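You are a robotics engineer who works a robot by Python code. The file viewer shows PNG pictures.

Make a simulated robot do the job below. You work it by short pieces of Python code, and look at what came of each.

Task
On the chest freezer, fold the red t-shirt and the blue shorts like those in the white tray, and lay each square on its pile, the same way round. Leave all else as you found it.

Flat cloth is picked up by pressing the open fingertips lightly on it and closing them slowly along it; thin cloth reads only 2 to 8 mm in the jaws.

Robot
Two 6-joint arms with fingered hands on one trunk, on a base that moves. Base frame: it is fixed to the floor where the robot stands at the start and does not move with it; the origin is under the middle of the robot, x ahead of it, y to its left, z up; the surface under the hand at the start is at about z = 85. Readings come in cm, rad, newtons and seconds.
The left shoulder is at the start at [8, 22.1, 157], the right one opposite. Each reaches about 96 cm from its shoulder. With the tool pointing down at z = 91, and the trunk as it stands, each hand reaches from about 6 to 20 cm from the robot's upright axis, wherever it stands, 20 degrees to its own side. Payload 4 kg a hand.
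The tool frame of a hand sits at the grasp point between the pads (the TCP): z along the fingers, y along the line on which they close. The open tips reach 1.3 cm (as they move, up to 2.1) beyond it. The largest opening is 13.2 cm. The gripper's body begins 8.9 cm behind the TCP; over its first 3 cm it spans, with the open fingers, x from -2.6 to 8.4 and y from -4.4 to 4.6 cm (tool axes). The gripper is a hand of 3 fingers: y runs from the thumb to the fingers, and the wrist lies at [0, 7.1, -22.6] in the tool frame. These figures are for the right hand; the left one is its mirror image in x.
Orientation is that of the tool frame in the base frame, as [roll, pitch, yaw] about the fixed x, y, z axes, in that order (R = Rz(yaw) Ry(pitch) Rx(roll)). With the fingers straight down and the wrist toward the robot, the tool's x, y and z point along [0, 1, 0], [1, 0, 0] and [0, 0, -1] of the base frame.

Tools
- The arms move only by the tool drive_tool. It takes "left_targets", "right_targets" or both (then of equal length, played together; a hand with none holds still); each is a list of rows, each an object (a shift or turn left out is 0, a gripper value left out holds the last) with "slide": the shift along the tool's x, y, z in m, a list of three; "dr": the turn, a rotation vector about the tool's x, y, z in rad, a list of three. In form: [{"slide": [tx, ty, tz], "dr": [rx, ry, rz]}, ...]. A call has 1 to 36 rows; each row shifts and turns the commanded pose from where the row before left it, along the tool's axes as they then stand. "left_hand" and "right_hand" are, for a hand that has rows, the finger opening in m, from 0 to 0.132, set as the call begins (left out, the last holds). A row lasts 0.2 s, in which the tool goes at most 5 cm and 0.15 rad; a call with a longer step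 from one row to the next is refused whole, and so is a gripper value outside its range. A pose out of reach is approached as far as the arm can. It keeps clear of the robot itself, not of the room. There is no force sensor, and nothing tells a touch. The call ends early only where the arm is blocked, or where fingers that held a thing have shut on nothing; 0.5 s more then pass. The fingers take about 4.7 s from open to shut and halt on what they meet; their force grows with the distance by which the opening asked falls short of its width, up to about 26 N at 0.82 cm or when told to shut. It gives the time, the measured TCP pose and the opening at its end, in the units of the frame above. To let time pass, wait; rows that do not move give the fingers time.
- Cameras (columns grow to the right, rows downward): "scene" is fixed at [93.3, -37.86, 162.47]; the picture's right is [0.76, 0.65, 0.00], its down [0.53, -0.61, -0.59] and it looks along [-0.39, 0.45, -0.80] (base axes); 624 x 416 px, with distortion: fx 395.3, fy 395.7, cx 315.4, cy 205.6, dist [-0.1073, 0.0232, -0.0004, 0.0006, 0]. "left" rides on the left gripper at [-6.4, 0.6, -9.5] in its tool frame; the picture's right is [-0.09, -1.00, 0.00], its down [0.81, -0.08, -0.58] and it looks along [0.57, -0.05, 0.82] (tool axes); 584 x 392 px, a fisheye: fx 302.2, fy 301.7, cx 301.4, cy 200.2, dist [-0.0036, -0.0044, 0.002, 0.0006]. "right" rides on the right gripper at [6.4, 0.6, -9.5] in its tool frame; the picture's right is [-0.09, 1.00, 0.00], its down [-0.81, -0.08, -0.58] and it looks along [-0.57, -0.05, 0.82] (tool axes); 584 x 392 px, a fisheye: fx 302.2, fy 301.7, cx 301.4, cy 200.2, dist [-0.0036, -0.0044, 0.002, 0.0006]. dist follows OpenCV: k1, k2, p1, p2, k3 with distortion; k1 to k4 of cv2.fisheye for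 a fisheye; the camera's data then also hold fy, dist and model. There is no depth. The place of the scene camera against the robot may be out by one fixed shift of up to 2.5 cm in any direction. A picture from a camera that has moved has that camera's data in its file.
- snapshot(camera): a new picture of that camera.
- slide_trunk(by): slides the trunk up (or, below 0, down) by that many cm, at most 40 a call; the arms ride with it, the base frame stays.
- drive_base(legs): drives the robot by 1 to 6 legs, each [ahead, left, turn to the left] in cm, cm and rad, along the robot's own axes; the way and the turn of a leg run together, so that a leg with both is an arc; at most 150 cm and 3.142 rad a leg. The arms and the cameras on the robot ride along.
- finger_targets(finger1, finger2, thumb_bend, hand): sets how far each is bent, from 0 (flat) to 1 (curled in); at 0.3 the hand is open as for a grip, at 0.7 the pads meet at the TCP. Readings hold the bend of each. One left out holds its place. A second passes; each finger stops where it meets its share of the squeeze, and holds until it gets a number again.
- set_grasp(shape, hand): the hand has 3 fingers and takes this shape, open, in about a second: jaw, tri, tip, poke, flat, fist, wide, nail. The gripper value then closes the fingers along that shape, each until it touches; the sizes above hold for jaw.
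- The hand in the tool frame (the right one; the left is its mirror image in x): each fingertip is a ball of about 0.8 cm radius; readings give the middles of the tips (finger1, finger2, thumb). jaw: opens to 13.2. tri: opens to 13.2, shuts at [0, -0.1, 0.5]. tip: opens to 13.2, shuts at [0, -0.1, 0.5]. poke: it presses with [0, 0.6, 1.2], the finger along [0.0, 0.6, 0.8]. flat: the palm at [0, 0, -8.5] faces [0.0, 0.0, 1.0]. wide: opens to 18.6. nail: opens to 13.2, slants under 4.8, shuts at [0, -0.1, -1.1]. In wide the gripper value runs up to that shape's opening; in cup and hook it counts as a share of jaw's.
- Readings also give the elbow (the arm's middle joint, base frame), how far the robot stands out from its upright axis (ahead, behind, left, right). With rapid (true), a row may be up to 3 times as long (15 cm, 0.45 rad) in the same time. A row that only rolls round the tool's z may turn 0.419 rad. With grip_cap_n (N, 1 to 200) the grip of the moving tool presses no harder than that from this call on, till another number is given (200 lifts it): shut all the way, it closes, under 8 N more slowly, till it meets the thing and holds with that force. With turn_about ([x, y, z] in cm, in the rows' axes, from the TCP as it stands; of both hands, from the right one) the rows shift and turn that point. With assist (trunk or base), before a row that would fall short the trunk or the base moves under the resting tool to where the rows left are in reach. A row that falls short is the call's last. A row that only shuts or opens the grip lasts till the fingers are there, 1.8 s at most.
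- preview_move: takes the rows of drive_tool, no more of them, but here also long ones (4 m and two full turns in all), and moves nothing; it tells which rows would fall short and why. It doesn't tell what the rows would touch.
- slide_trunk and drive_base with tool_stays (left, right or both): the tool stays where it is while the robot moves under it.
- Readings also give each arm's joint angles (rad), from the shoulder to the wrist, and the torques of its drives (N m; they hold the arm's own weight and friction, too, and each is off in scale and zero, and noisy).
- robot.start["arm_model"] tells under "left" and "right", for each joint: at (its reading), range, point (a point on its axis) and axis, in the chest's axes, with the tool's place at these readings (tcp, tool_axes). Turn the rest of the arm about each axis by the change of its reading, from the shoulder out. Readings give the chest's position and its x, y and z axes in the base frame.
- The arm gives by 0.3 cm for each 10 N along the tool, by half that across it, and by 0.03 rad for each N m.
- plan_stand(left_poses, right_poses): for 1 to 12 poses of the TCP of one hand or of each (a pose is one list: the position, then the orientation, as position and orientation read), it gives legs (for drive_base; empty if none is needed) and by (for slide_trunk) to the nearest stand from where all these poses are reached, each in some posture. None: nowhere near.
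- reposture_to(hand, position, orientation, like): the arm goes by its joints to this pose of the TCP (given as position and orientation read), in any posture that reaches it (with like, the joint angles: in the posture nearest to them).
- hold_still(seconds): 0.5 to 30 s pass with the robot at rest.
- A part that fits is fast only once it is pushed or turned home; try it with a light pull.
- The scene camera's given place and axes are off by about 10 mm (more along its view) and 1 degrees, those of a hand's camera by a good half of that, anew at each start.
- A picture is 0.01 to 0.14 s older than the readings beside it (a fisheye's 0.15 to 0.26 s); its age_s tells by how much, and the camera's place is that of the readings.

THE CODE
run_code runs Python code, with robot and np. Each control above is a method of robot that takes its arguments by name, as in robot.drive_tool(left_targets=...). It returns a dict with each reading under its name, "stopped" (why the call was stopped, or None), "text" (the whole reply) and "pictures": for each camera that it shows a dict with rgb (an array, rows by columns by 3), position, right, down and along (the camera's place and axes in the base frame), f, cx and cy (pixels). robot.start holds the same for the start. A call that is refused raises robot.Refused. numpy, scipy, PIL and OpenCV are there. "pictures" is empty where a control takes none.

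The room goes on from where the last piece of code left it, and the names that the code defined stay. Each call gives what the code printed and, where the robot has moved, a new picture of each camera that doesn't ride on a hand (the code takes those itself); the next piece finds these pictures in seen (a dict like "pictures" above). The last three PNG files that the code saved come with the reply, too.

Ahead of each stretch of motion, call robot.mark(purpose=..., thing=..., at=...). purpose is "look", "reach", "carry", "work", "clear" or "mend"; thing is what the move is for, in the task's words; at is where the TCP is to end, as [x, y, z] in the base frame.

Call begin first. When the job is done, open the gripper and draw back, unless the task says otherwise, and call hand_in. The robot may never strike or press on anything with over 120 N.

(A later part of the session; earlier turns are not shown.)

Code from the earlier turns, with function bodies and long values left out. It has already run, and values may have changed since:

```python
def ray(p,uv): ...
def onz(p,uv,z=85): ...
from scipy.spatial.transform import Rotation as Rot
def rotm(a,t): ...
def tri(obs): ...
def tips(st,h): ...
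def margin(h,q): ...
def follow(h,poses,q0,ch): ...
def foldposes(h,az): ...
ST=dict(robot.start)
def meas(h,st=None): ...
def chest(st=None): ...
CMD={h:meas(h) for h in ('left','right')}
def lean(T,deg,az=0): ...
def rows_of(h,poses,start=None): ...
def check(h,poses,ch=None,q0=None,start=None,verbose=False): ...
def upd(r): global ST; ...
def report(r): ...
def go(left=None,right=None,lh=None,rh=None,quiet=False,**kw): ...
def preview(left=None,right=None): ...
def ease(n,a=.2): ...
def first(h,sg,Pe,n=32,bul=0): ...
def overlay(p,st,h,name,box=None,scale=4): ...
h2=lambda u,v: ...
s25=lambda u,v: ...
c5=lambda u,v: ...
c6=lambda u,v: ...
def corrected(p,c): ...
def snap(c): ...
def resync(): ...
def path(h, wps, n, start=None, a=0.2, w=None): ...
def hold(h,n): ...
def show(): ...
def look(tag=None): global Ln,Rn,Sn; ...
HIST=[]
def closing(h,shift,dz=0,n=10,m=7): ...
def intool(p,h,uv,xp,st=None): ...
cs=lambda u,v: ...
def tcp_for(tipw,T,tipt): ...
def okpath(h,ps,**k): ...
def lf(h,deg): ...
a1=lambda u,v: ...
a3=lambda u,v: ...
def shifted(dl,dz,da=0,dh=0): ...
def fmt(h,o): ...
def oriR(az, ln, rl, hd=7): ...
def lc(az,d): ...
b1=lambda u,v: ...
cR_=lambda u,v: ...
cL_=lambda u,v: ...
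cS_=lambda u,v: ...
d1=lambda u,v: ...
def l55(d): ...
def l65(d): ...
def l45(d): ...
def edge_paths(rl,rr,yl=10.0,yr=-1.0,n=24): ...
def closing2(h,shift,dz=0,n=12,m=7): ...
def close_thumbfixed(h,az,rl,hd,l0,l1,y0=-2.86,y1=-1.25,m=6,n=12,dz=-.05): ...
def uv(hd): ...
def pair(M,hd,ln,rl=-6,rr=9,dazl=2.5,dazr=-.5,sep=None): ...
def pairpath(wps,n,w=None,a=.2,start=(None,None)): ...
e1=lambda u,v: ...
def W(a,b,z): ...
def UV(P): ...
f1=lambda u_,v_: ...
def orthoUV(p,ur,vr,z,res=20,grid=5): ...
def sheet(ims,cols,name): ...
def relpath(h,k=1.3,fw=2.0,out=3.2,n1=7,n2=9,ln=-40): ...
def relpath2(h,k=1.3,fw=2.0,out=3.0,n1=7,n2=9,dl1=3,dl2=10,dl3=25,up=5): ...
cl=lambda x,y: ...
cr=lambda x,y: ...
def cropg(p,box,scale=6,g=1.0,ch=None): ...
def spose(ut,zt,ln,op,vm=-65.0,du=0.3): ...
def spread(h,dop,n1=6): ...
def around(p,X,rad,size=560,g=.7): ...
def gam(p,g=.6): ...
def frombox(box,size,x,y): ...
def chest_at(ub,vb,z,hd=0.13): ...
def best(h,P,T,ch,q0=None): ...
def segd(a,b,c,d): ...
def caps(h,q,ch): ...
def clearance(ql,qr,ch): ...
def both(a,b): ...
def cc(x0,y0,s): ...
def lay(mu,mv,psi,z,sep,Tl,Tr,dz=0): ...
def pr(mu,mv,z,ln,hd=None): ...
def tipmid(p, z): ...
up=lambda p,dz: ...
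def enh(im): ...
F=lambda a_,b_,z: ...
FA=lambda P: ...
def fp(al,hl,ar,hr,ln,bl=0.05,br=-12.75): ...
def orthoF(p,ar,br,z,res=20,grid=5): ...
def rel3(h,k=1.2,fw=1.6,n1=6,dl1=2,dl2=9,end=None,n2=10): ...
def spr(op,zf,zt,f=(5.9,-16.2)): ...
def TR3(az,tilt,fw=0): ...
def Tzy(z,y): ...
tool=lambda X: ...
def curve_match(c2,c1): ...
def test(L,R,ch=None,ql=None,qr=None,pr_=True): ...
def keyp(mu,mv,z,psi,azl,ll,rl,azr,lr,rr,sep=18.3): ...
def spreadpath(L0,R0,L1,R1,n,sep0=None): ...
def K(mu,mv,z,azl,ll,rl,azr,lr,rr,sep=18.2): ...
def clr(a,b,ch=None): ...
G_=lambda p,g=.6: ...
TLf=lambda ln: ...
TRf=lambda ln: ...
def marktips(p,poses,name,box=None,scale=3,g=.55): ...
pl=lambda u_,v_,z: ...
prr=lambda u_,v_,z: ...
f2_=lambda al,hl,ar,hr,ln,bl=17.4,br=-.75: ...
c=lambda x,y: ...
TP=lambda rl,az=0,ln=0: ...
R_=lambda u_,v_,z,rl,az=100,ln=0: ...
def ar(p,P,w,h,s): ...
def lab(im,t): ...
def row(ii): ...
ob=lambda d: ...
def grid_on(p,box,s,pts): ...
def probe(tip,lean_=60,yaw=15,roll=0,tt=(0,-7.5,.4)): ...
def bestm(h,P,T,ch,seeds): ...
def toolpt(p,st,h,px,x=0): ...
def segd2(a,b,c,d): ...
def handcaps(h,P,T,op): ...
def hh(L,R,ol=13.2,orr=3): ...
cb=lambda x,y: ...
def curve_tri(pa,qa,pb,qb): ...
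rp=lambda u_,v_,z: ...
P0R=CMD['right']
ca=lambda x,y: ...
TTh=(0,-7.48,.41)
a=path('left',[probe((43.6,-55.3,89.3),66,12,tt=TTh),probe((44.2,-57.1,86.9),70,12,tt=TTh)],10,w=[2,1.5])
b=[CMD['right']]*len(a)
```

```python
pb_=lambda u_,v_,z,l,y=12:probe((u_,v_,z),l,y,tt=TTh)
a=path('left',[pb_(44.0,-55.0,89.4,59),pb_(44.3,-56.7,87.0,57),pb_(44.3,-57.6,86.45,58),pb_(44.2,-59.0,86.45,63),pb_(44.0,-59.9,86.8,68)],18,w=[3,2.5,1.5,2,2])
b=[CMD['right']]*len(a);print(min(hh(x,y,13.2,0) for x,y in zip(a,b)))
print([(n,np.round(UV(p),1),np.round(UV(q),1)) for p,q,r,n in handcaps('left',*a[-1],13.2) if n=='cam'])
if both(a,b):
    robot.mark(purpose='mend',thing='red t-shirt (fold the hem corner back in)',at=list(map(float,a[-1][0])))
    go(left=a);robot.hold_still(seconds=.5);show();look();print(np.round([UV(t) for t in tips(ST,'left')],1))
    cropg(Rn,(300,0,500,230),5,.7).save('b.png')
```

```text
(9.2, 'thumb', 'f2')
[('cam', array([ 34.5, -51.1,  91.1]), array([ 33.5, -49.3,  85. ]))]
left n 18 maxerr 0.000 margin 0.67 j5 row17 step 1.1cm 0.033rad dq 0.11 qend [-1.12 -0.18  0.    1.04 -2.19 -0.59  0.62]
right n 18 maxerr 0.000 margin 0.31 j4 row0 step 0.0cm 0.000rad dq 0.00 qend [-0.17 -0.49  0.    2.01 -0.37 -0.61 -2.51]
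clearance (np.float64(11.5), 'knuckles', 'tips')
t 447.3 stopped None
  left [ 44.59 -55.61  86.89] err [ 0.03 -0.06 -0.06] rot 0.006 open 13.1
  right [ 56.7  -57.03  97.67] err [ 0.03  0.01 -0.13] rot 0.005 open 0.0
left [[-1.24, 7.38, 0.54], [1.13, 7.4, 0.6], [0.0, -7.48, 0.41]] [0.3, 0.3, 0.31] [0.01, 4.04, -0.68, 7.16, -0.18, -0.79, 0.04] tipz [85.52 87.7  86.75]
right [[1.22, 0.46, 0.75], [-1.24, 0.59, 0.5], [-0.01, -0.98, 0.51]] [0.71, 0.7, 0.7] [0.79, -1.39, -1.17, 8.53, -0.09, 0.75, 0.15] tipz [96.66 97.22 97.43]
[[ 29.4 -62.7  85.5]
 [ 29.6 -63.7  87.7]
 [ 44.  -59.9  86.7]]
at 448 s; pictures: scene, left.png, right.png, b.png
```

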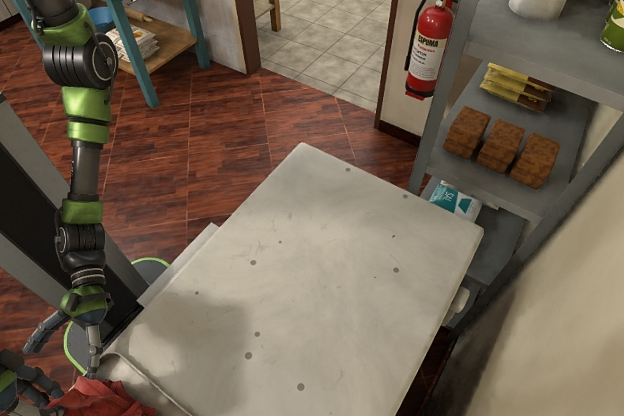

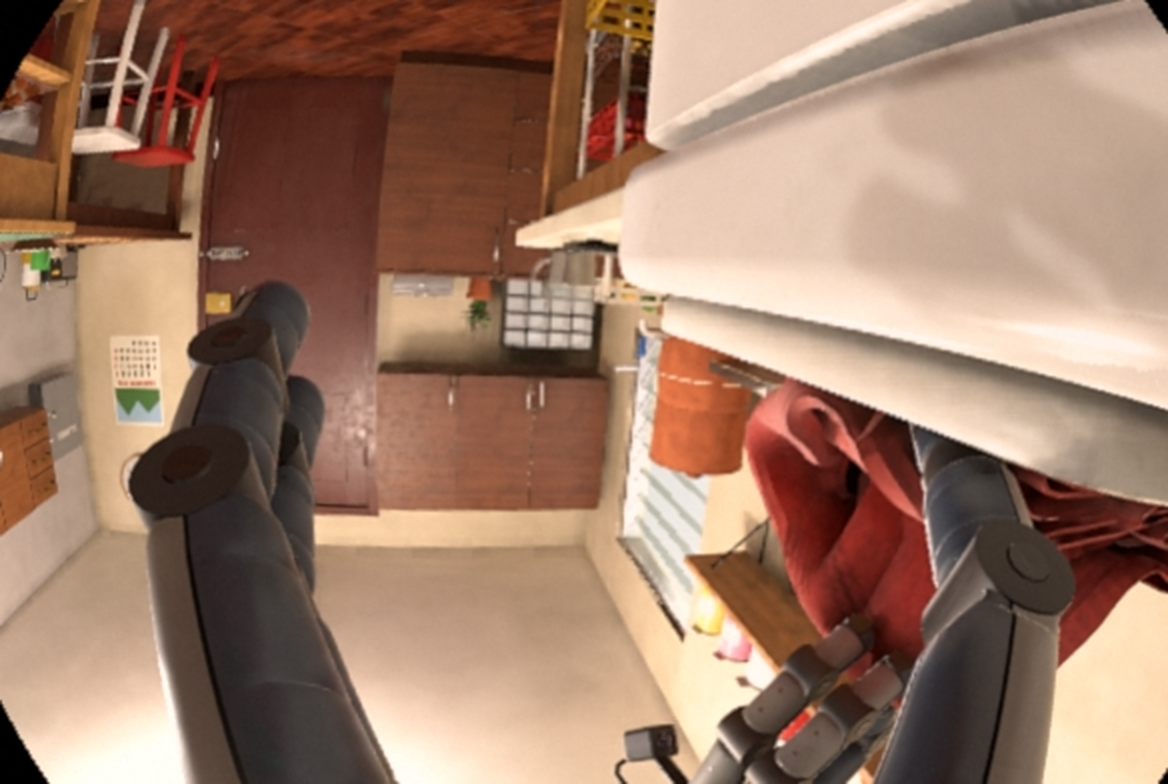

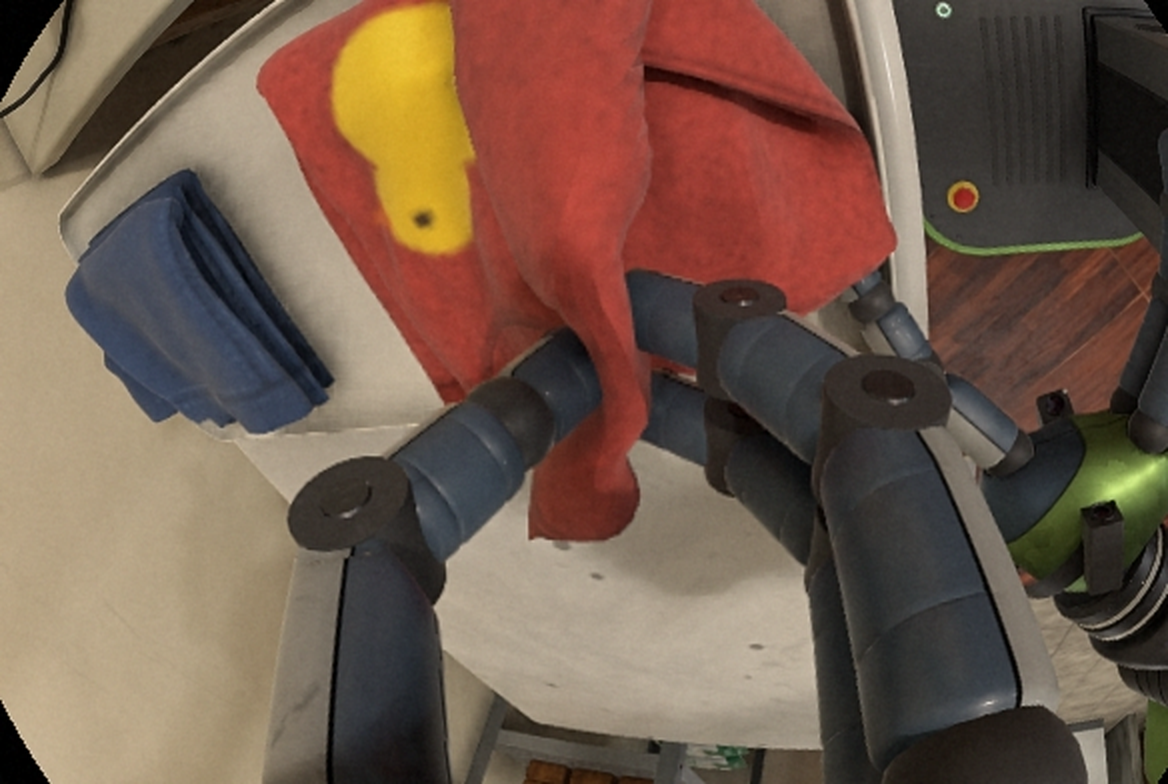

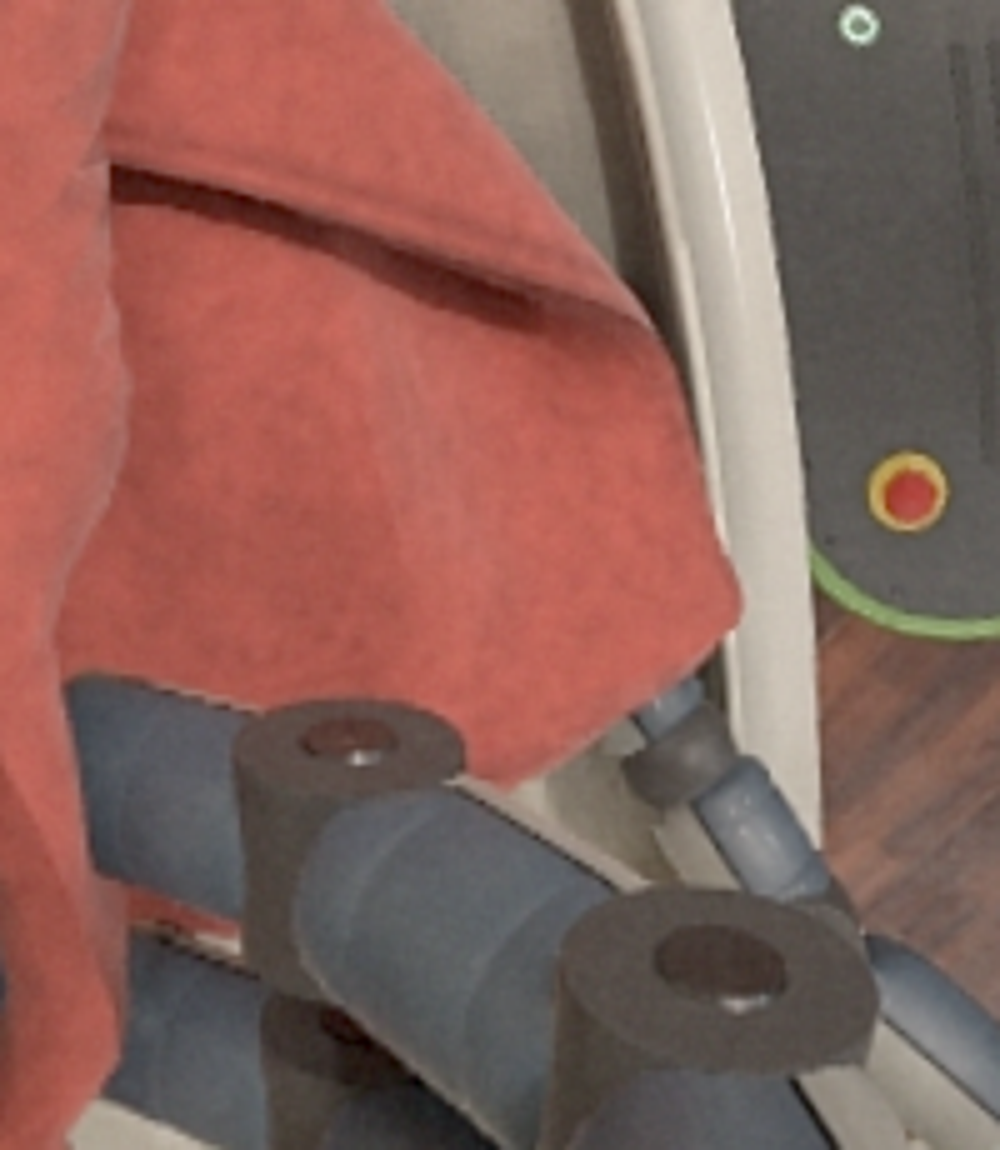

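```python
a=path('left',[pb_(43.7,-60.1,88.3,70),pb_(43.7,-60.7,90.2,72)],8)
b=[CMD['right']]*len(a);print(min(hh(x,y,13.2,0) for x,y in zip(a,b)))
if both(a,b):
    go(left=a);robot.hold_still(seconds=.5);look();print(np.round([UV(t) for t in tips(ST,'left')],1))
    cropg(Rn,(300,0,500,230),5,.7).save('b.png')
```

```text
(6.1, 'thumb', 'f2')
left n 8 maxerr 0.000 margin 0.67 j5 row0 step 0.5cm 0.013rad dq 0.02 qend [-1.14 -0.22  0.    1.16 -2.16 -0.6   0.6 ]
right n 8 maxerr 0.000 margin 0.31 j4 row0 step 0.0cm 0.000rad dq 0.00 qend [-0.17 -0.49  0.    2.01 -0.38 -0.61 -2.5 ]
clearance (np.float64(9.4), 'knuckles', 'knuckles')
t 449.8 stopped None
  left [ 44.39 -56.44  90.23] err [ 0.03 -0.07 -0.1 ] rot 0.008 open 13.1
  right [ 56.7  -57.03  97.67] err [ 0.03  0.01 -0.13] rot 0.005 open 0.0
[[ 29.1 -63.6  88.9]
 [ 29.3 -64.4  91.1]
 [ 43.7 -60.7  90.1]]
at 450 s; pictures: scene, left.png, right.png, b.png
```

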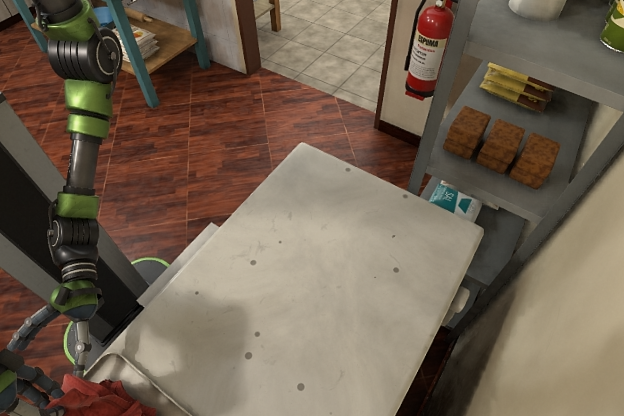

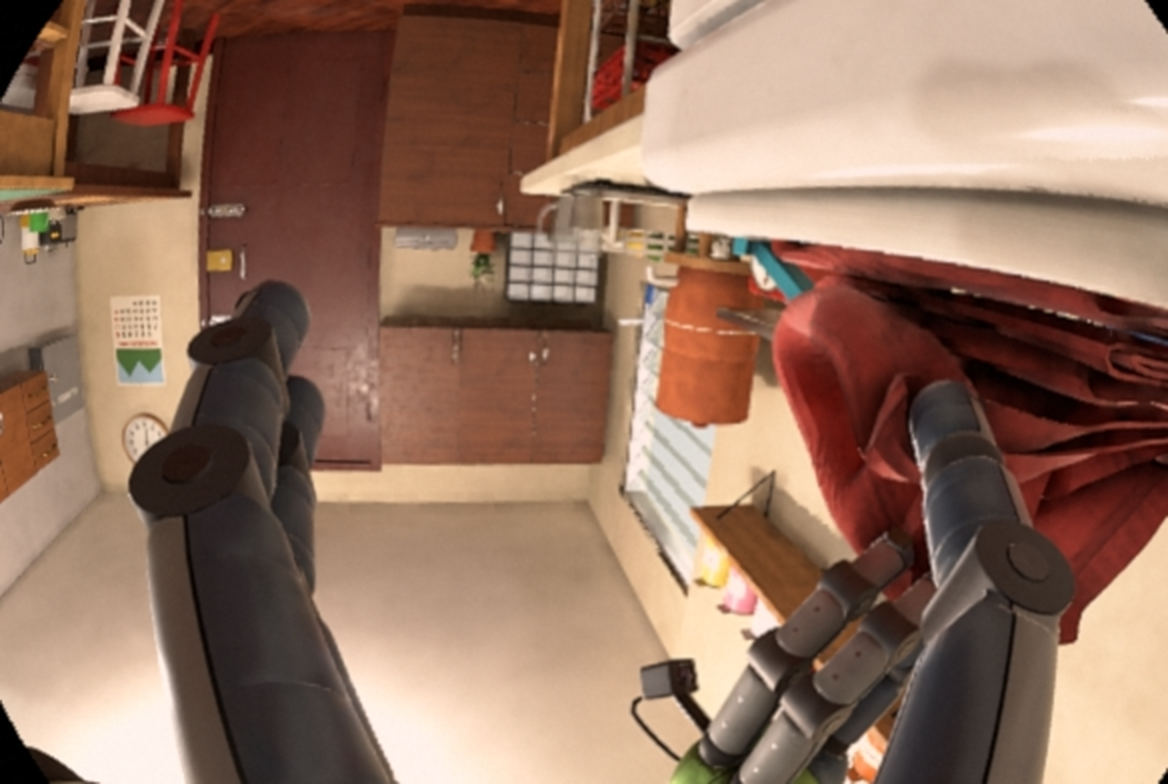

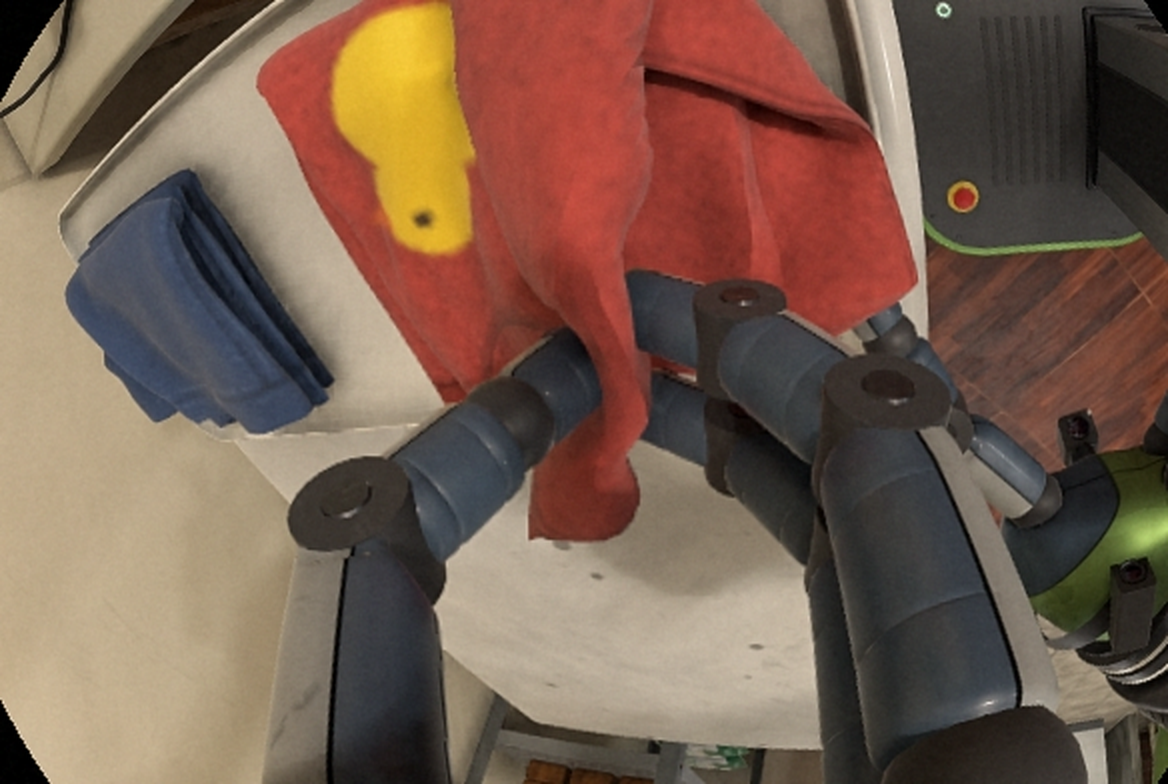

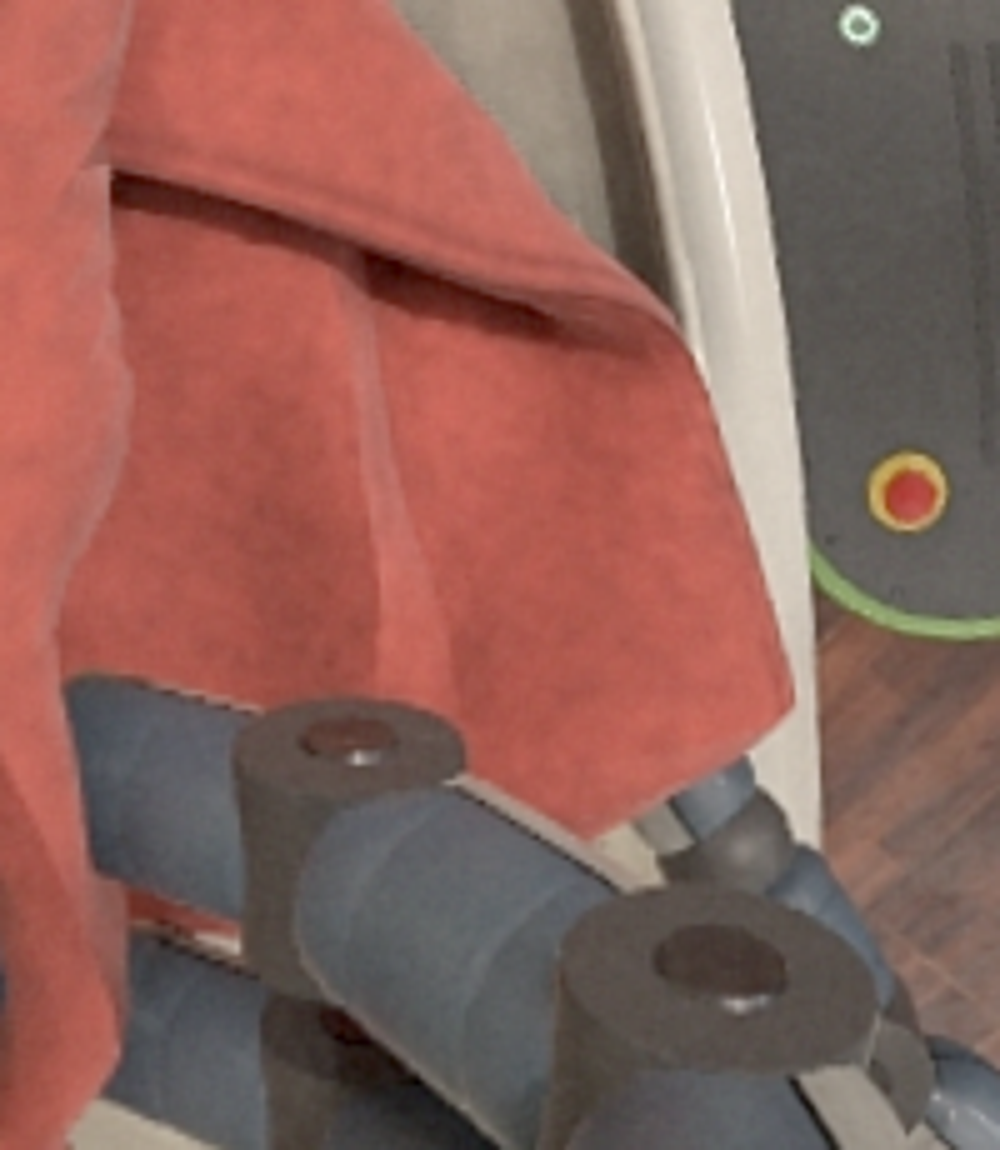

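```python
a=path('left',[pb_(44.0,-61.1,91.8,72),pb_(45.6,-61.2,93.0,70),pb_(47.8,-61.0,92.7,67),pb_(49.2,-60.7,91.5,64)],16)
b=[CMD['right']]*len(a);print(min(hh(x,y,13.2,0) for x,y in zip(a,b)))
print([[np.round(UV(q),1) for p,q,r,n in handcaps('left',*x,13.2) if n=='cam'] for x in a[::3]])
if both(a,b) and min(hh(x,y,13.2,0) for x,y in zip(a,b))[0]>1:
    go(left=a);robot.hold_still(seconds=.5);look();print(np.round([UV(t) for t in tips(ST,'left')],1))
    cropg(Ln,(370,100,584,320),5,.7).rotate(180).save('a.png')
```

```text
(2.4, 'thumb', 'f2')
[[array([ 33.2, -50.3,  87.6])], [array([ 33.5, -50.7,  88.9])], [array([ 34.7, -50.7,  90.6])], [array([ 36.5, -50.6,  91. ])], [array([ 38.1, -50.2,  90.9])], [array([ 38.7, -50. ,  90.5])]]
left n 16 maxerr 0.000 margin 0.71 j5 row0 step 0.7cm 0.017rad dq 0.05 qend [-0.94 -0.21  0.    1.3  -1.9  -0.34  0.16]
right n 16 maxerr 0.000 margin 0.31 j4 row0 step 0.0cm 0.000rad dq 0.00 qend [-0.17 -0.49  0.    2.01 -0.38 -0.61 -2.5 ]
clearance (np.float64(5.4), 'tips', 'tips')
t 454.2 stopped None
  left [ 49.89 -55.7   91.65] err [ 0.07 -0.05 -0.03] rot 0.005 open 13.1
  right [ 56.7  -57.03  97.67] err [ 0.03  0.01 -0.13] rot 0.005 open 0.0
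[[ 34.6 -63.4  90.3]
 [ 34.8 -64.5  92.4]
 [ 49.3 -60.8  91.5]]
at 455 s; pictures: scene, left.png, right.png, a.png
```

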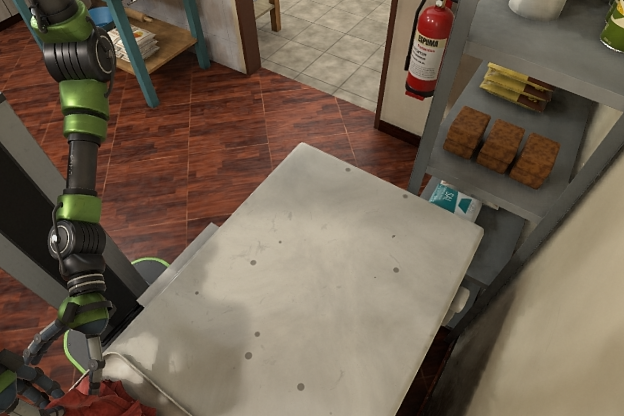

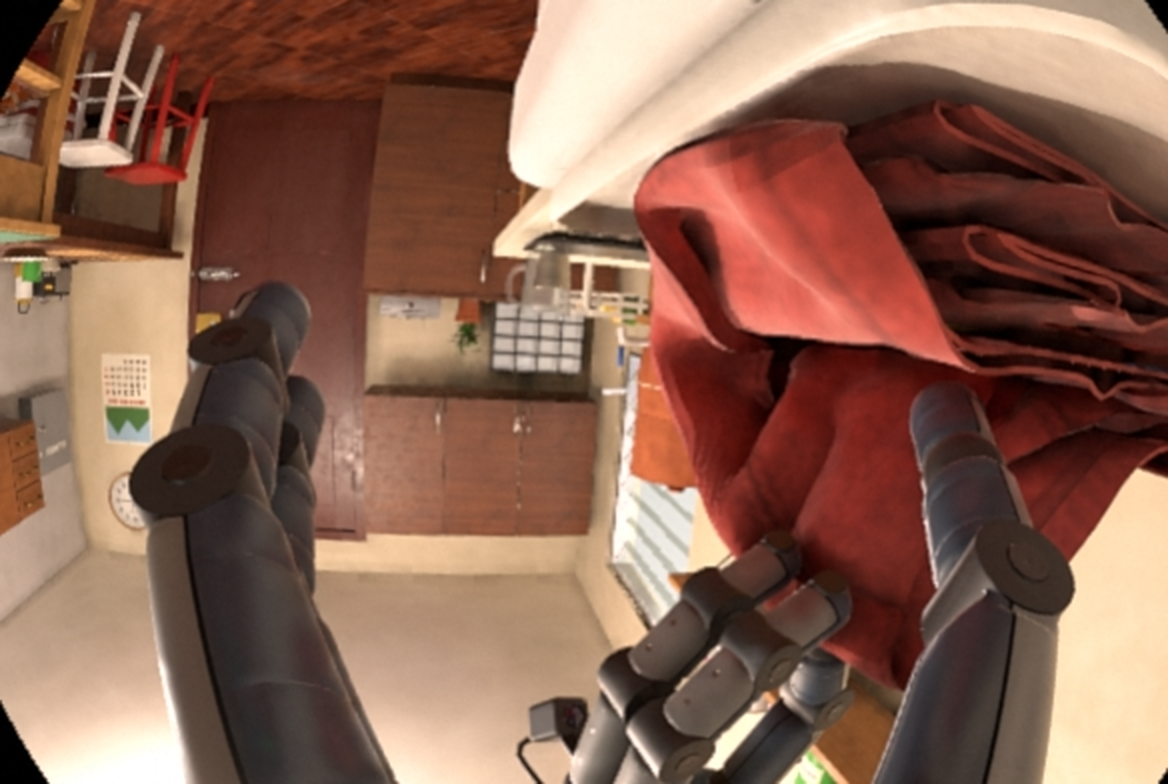

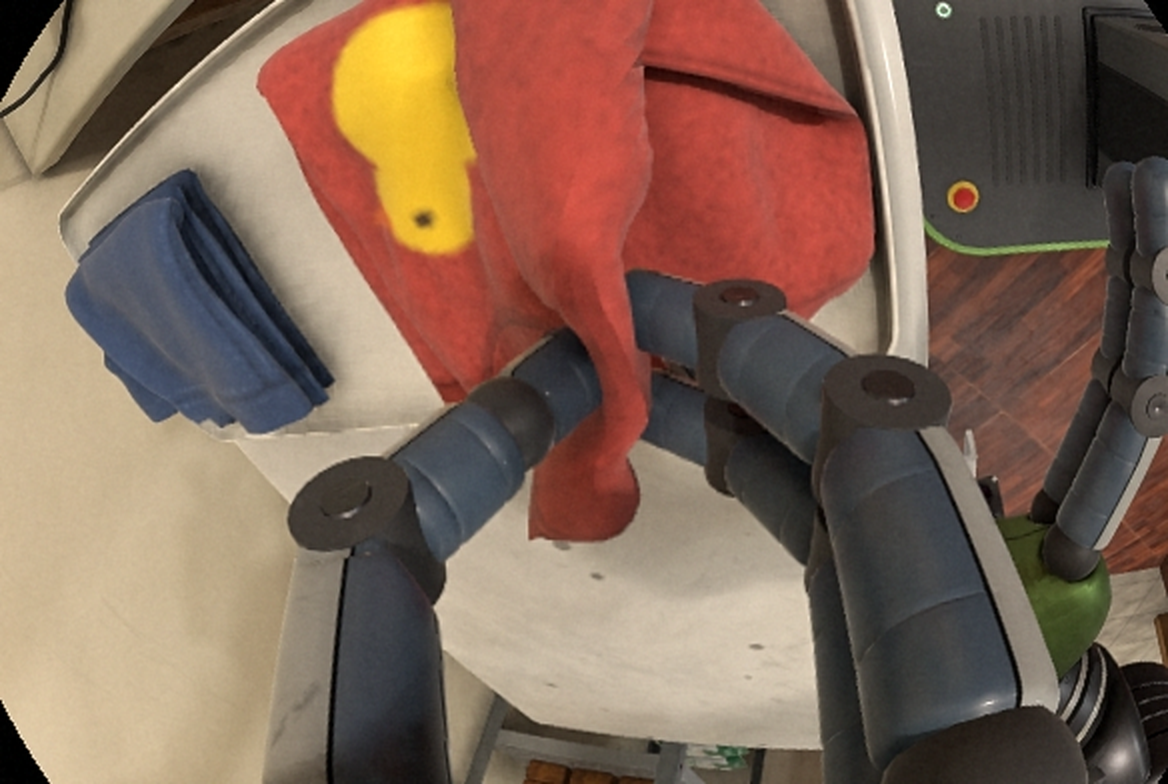

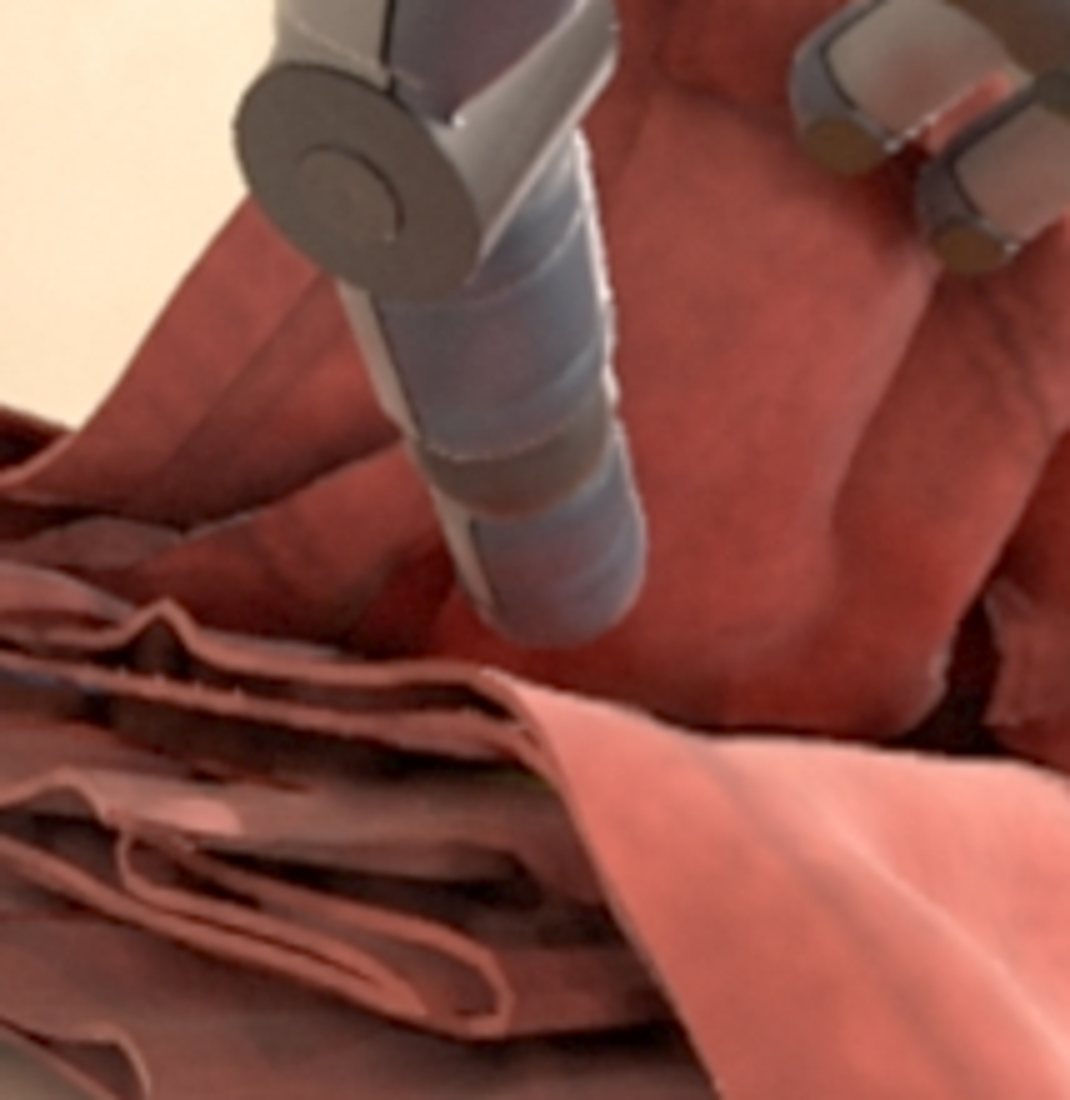

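```python
def pz(pt,l,roll,yaw=10,tt=(0,-.1,.5)):
    T=probe((0,0,0),l,yaw)[1]
    T1=T@rotm([0,0,1],np.radians(roll))
    if (T@rotm([0,0,1],.3))[2,1]<0: T1=T@rotm([0,0,1],-np.radians(roll))
    return tcp_for(W(*pt),T1,tt),T1
print([np.round(UV(pz((44,-59,87),50,45)[1][:,i]),2) for i in range(3)])
for l in (45,55,65):
  for yaw in (-10,10,25):
    ps=[pz((46,-59.5,91),l,r_,yaw) for r_ in range(0,181,5)]
    ps=path('left',[ps[0]],8)+ps
    o=follow('left',ps,ST['left_joint angles'],chest())[8:]
    bad=[i*5 for i,(q,e) in enumerate(o) if e>3e-3]
    print(l,yaw,'first bad',bad[:1],[ (r_,np.round(o[r_//5][0][4:],1).tolist()) for r_ in (45,90,135)],'dq %.2f'%max(np.abs(o[k+1][0]-o[k][0]).max() for k in range(27)))
ca=lambda x,y:np.array([x/2,y/2])
print('outer hem');curve_tri(Ln,[ca(*q) for q in [(842,135),(865,175),(900,240),(935,310)]],Rn,[h2(*q) for q in [(875,250),(868,275),(845,295),(812,320),(740,365),(690,385)]])
for nm,q in dict(corner=(845,128),hinge=(962,365),piletop=(968,235)).items():
    d=ray(Ln,ca(*q))[0];P=Ln['position'];t=(-58.4-UV(P)[1])/UV(d)[1];print(nm,np.round(UV(P+d*t),1))
```

```text
[array([ 0.78, -0.32,  0.54]), array([-0.62, -0.57,  0.54]), array([ 0.13, -0.75, -0.64])]
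45 -10 first bad [] [(45, [-0.0, -0.9, -1.6]), (90, [0.1, -1.4, -1.1]), (135, [0.4, -1.7, -0.6])] dq 0.24
45 10 first bad [] [(45, [-0.3, -1.0, -1.0]), (90, [0.1, -1.4, -0.7]), (135, [0.5, -1.6, -0.2])] dq 0.07
45 25 first bad [] [(45, [-0.5, -1.1, -0.6]), (90, [0.0, -1.4, -0.3]), (135, [0.5, -1.4, 0.0])] dq 0.07
55 -10 first bad [40] [(45, [-2.9, 0.7, 1.3]), (90, [-2.9, 1.3, 1.9]), (135, [-2.6, 1.6, 2.4])] dq 0.27
55 10 first bad [] [(45, [-0.2, -0.7, -1.1]), (90, [0.2, -1.2, -0.8]), (135, [0.6, -1.5, -0.4])] dq 0.23
55 25 first bad [] [(45, [-0.5, -0.9, -0.5]), (90, [0.1, -1.1, -0.4]), (135, [0.6, -1.3, -0.1])] dq 0.12
65 -10 first bad [0] [(45, [-0.7, -1.4, 3.0]), (90, [-1.4, -1.3, 3.0]), (135, [-1.0, -1.7, 3.0])] dq 2.18
65 10 first bad [] [(45, [-0.1, -0.5, -1.1]), (90, [0.4, -1.0, -0.9]), (135, [0.8, -1.4, -0.6])] dq 0.68
65 25 first bad [] [(45, [-0.6, -0.6, -0.4]), (90, [0.2, -0.9, -0.5]), (135, [0.8, -1.1, -0.4])] dq 0.14
outer hem
    [ 43.7 -58.4  86.9] 0.3
    [ 44.2 -58.4  87.4] 0.1
    [ 45.  -58.4  88.3] 0.3
    [ 46.1 -58.5  89.3] 0.1
corner [ 43.8 -58.4  86.8]
hinge [ 46.8 -58.4  90.2]
piletop [ 46.7 -58.4  87.9]
at 455 s; pictures: none, as the robot has not moved
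```

```python
La,Lb_,Lc=HIST[-4][1],HIST[-2][1],HIST[-1][1]
print([round(h[0]['clock']) for h in HIST[-4:]])
for n,obs in [('S',[(Rn,h2(530,538)),(Lb_,h2(1075,642))]),('S2',[(Rn,h2(530,538)),(La,h2(925,522))]),('S3',[(Rn,h2(625,535)),(La,h2(865,535)),(Lc,h2(900,688))]),('curtain foot',[(La,h2(790,338)),(Lc,h2(800,350))])]:
    X,e=tri(obs);print(n,np.round(UV(X),1),e)
cropg(Sn,(30,350,170,416),8,.7).save('a.png')
for roll,l in ((150,50),(170,50),(170,60)):
    P,T=pz((49.0,-59.8,91.7),l,roll,12)
    print(roll,l,[np.round(UV(P+T@np.array(t)),1).tolist() for t in [(0,-.9,.45),(1.2,.7,.5),(-1.2,.7,.5),(1.2,2.3,-1.2),(-1.2,2.3,-1.2),(-1.2,4.3,-4.3),(0,-4.3,-4.3)]],hh((P,T),CMD['right'],0,0))
```

```text
[443, 447, 450, 454]
S [ 53.  -59.1  98. ] [0.8, 0.7]
S2 [ 52.5 -59.7  98.3] [3.0, 1.8]
S3 [ 49.5 -60.4  98.7] [2.7, 1.3, 2.5]
curtain foot [ 50.4 -69.3  90.6] [0.3, 0.4]
150 50 [[48.3, -59.7, 91.4], [50.2, -59.1, 91.2], [49.3, -60.7, 92.8], [51.4, -58.1, 92.9], [50.5, -59.6, 94.5], [51.8, -57.6, 97.3], [44.4, -55.6, 93.2]] (2.4, 'f1', 'f2')
170 50 [[48.2, -59.8, 91.6], [49.8, -58.9, 90.9], [49.7, -60.5, 92.7], [51.1, -57.5, 92.2], [51.1, -59.1, 94.0], [52.5, -56.6, 96.3], [44.1, -56.6, 94.2]] (3.0, 'f1', 'f2')
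170 60 [[48.2, -59.9, 91.6], [49.9, -59.1, 90.8], [49.7, -60.3, 92.8], [51.1, -57.5, 91.9], [51.0, -58.7, 93.9], [52.4, -55.8, 95.8], [44.0, -56.2, 93.5]] (3.0, 'f1', 'f2')
at 455 s; pictures: a.png
```

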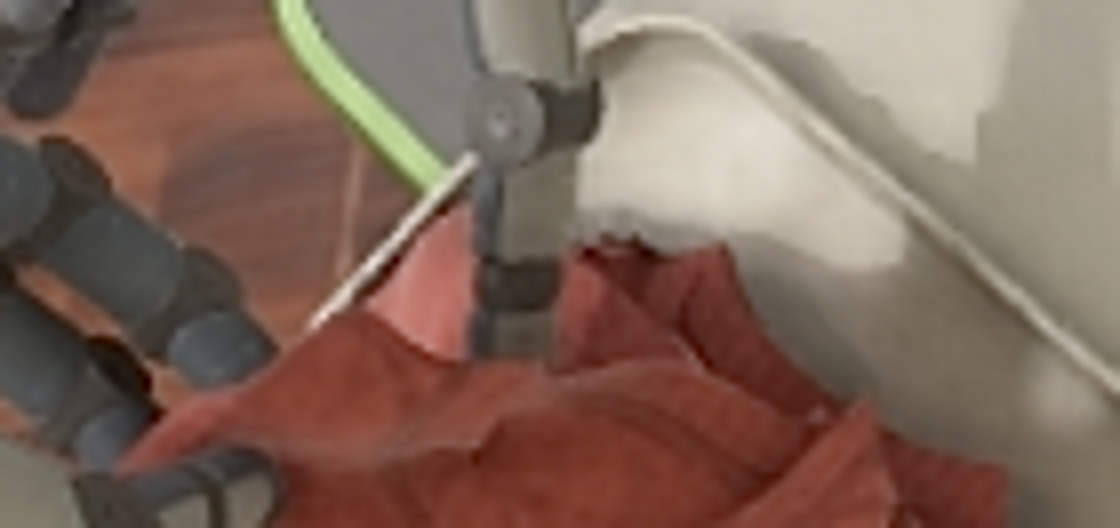

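```python
P,T=CMD['left'];TH2=(0,-2.05,.4)
pre=pz((44.3,-55.6,89.8),46,55,10,TH2)
mid=(W(42.5,-56.3,93.6),T@Rot.from_rotvec(.3*Rot.from_matrix(T.T@pre[1]).as_rotvec()).as_matrix())
a=path('left',[mid,(pre[0]+[0,0,1.8],pre[1]),pre],22,w=[1,1.3,.5])
b=[CMD['right']]*len(a)
print([hh(x,y,max(2.4,13.2-2.8*.2*i),0)[0] for i,(x,y) in enumerate(zip(a,b))])
print([np.round(UV(x[0]+x[1]@np.array([0,-max(2.4,13.2-.56*i)/2-.85,.4])),1).tolist() for i,x in enumerate(a)][::3])
print([np.round(UV(x[0]+x[1]@np.array([-1.2,max(2.4,13.2-.56*i)/2+.85,.4])),1).tolist() for i,x in enumerate(a)][::3])
if both(a,b):
    robot.mark(purpose='mend',thing='red t-shirt (pinch the hem corner)',at=list(map(float,pre[0])))
    go(left=a,lh=2.4);robot.hold_still(seconds=.5);show();look();print(np.round([UV(t) for t in tips(ST,'left')],1))
```

```text
[3.8, 4.0, 4.2, 4.7, 5.4, 6.0, 5.7, 5.4, 5.0, 4.6, 4.2, 3.9, 3.7, 3.5, 3.3, 3.2, 3.0, 3.2, 3.4, 3.7, 3.8, 3.9]
[[49.2, -60.5, 91.5], [48.5, -58.3, 91.9], [47.9, -55.2, 92.3], [46.8, -54.6, 91.8], [45.9, -54.6, 91.3], [45.0, -54.9, 91.0], [44.5, -55.4, 90.3], [44.3, -55.6, 89.8]]
[[34.5, -63.2, 90.5], [35.6, -61.1, 91.7], [36.8, -58.4, 93.2], [37.9, -58.3, 94.0], [39.3, -58.6, 94.3], [40.7, -58.7, 94.2], [41.2, -58.2, 92.7], [41.3, -58.0, 91.7]]
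left n 22 maxerr 0.000 margin 0.66 j4 row13 step 1.2cm 0.085rad dq 0.21 qend [-0.8  -0.18  0.    1.58 -0.24 -1.04 -0.96]
right n 22 maxerr 0.000 margin 0.31 j4 row0 step 0.0cm 0.000rad dq 0.00 qend [-0.17 -0.49  0.    2.01 -0.38 -0.61 -2.5 ]
clearance (np.float64(4.5), 'knuckles', 'knuckles')
t 459.5 stopped None
  left [ 50.67 -50.3   91.25] err [ 0.08 -0.03 -0.04] rot 0.003 open 2.42
  right [ 56.71 -57.03  97.67] err [ 0.04  0.01 -0.13] rot 0.005 open 0.0
left [[-1.2, 2.01, 0.55], [1.19, 2.0, 0.48], [0.0, -2.09, 0.39]] [0.63, 0.63, 0.63] [0.39, 5.53, -0.38, 8.89, -0.09, 0.41, 0.0] tipz [91.55 92.58 89.75]
right [[1.22, 0.46, 0.75], [-1.24, 0.59, 0.5], [-0.01, -0.98, 0.51]] [0.71, 0.7, 0.7] [0.27, -1.96, -1.54, 8.34, -0.15, 0.68, 0.1] tipz [96.66 97.22 97.43]
[[ 41.5 -58.1  91.6]
 [ 43.5 -58.7  92.6]
 [ 44.4 -55.6  89.8]]
at 460 s; pictures: scene, left.png, right.png
```

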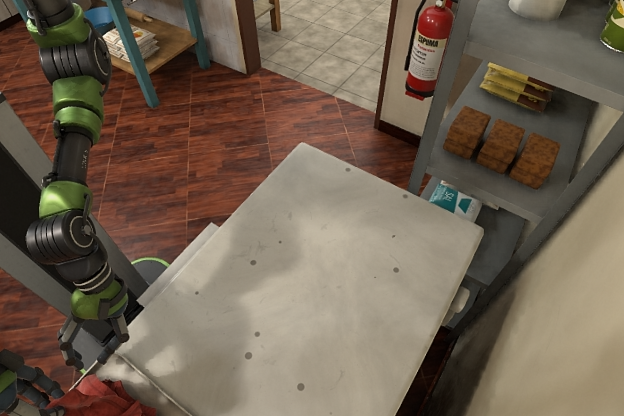

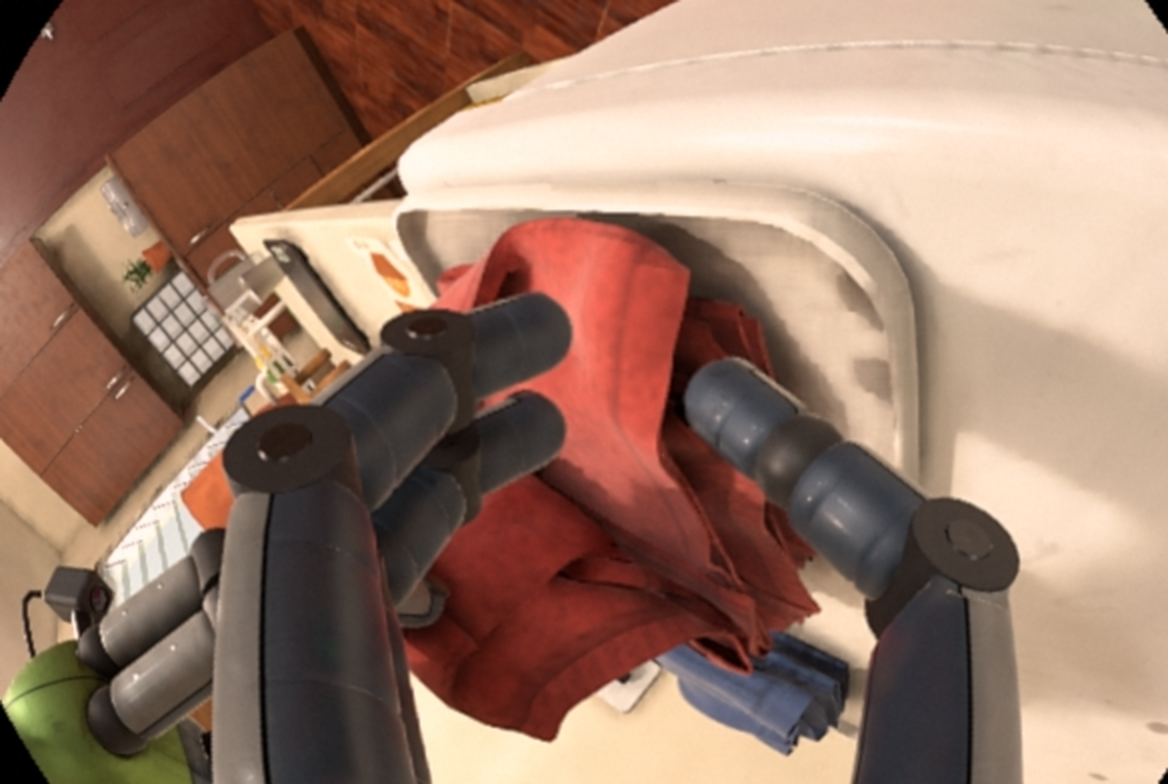

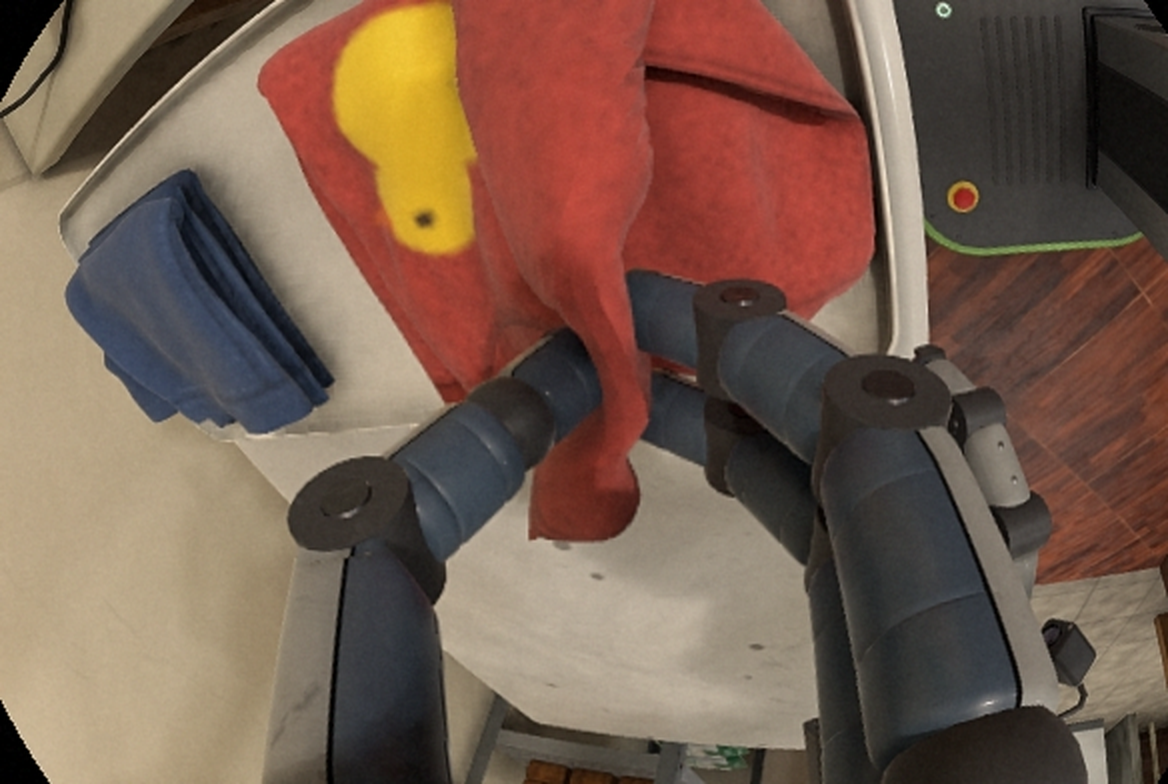

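```python
Lc=HIST[-2][1]
for n,obs in [('corner',[(Ln,h2(690,270)),(Lc,h2(844,128))]),('bottom shirt',[(Ln,h2(745,307)),(Lc,h2(938,103))]),('bottom shirt2',[(Ln,h2(690,297)),(Lc,h2(850,133))]),('hinge',[(Ln,h2(660,445)),(Lc,h2(960,362))])]:
    X,e=tri(obs);print(n,np.round(UV(X),1),e)
print('outer hem');curve_tri(Ln,[h2(*q) for q in [(688,280),(680,330),(668,380),(660,430)]],Lc,[h2(*q) for q in [(842,125),(865,175),(900,240),(935,310),(960,360)]])
cropg(Ln,(240,90,440,290),5,.7).save('a.png')
```

```text
corner [ 43.7 -58.4  86.7] [1.5, 2.4]
bottom shirt [ 45.2 -57.7  86.1] [0.6, 0.9]
bottom shirt2 [ 44.6 -59.1  86.5] [3.0, 4.7]
hinge [ 46.4 -58.1  90.1] [0.7, 1.0]
outer hem
    [ 44.  -58.7  86.7] 0.0
    [ 44.5 -58.2  88. ] 0.1
    [ 45.4 -58.3  88.9] 0.1
    [ 46.2 -58.2  89.8] 0.1
at 460 s; pictures: a.png
```

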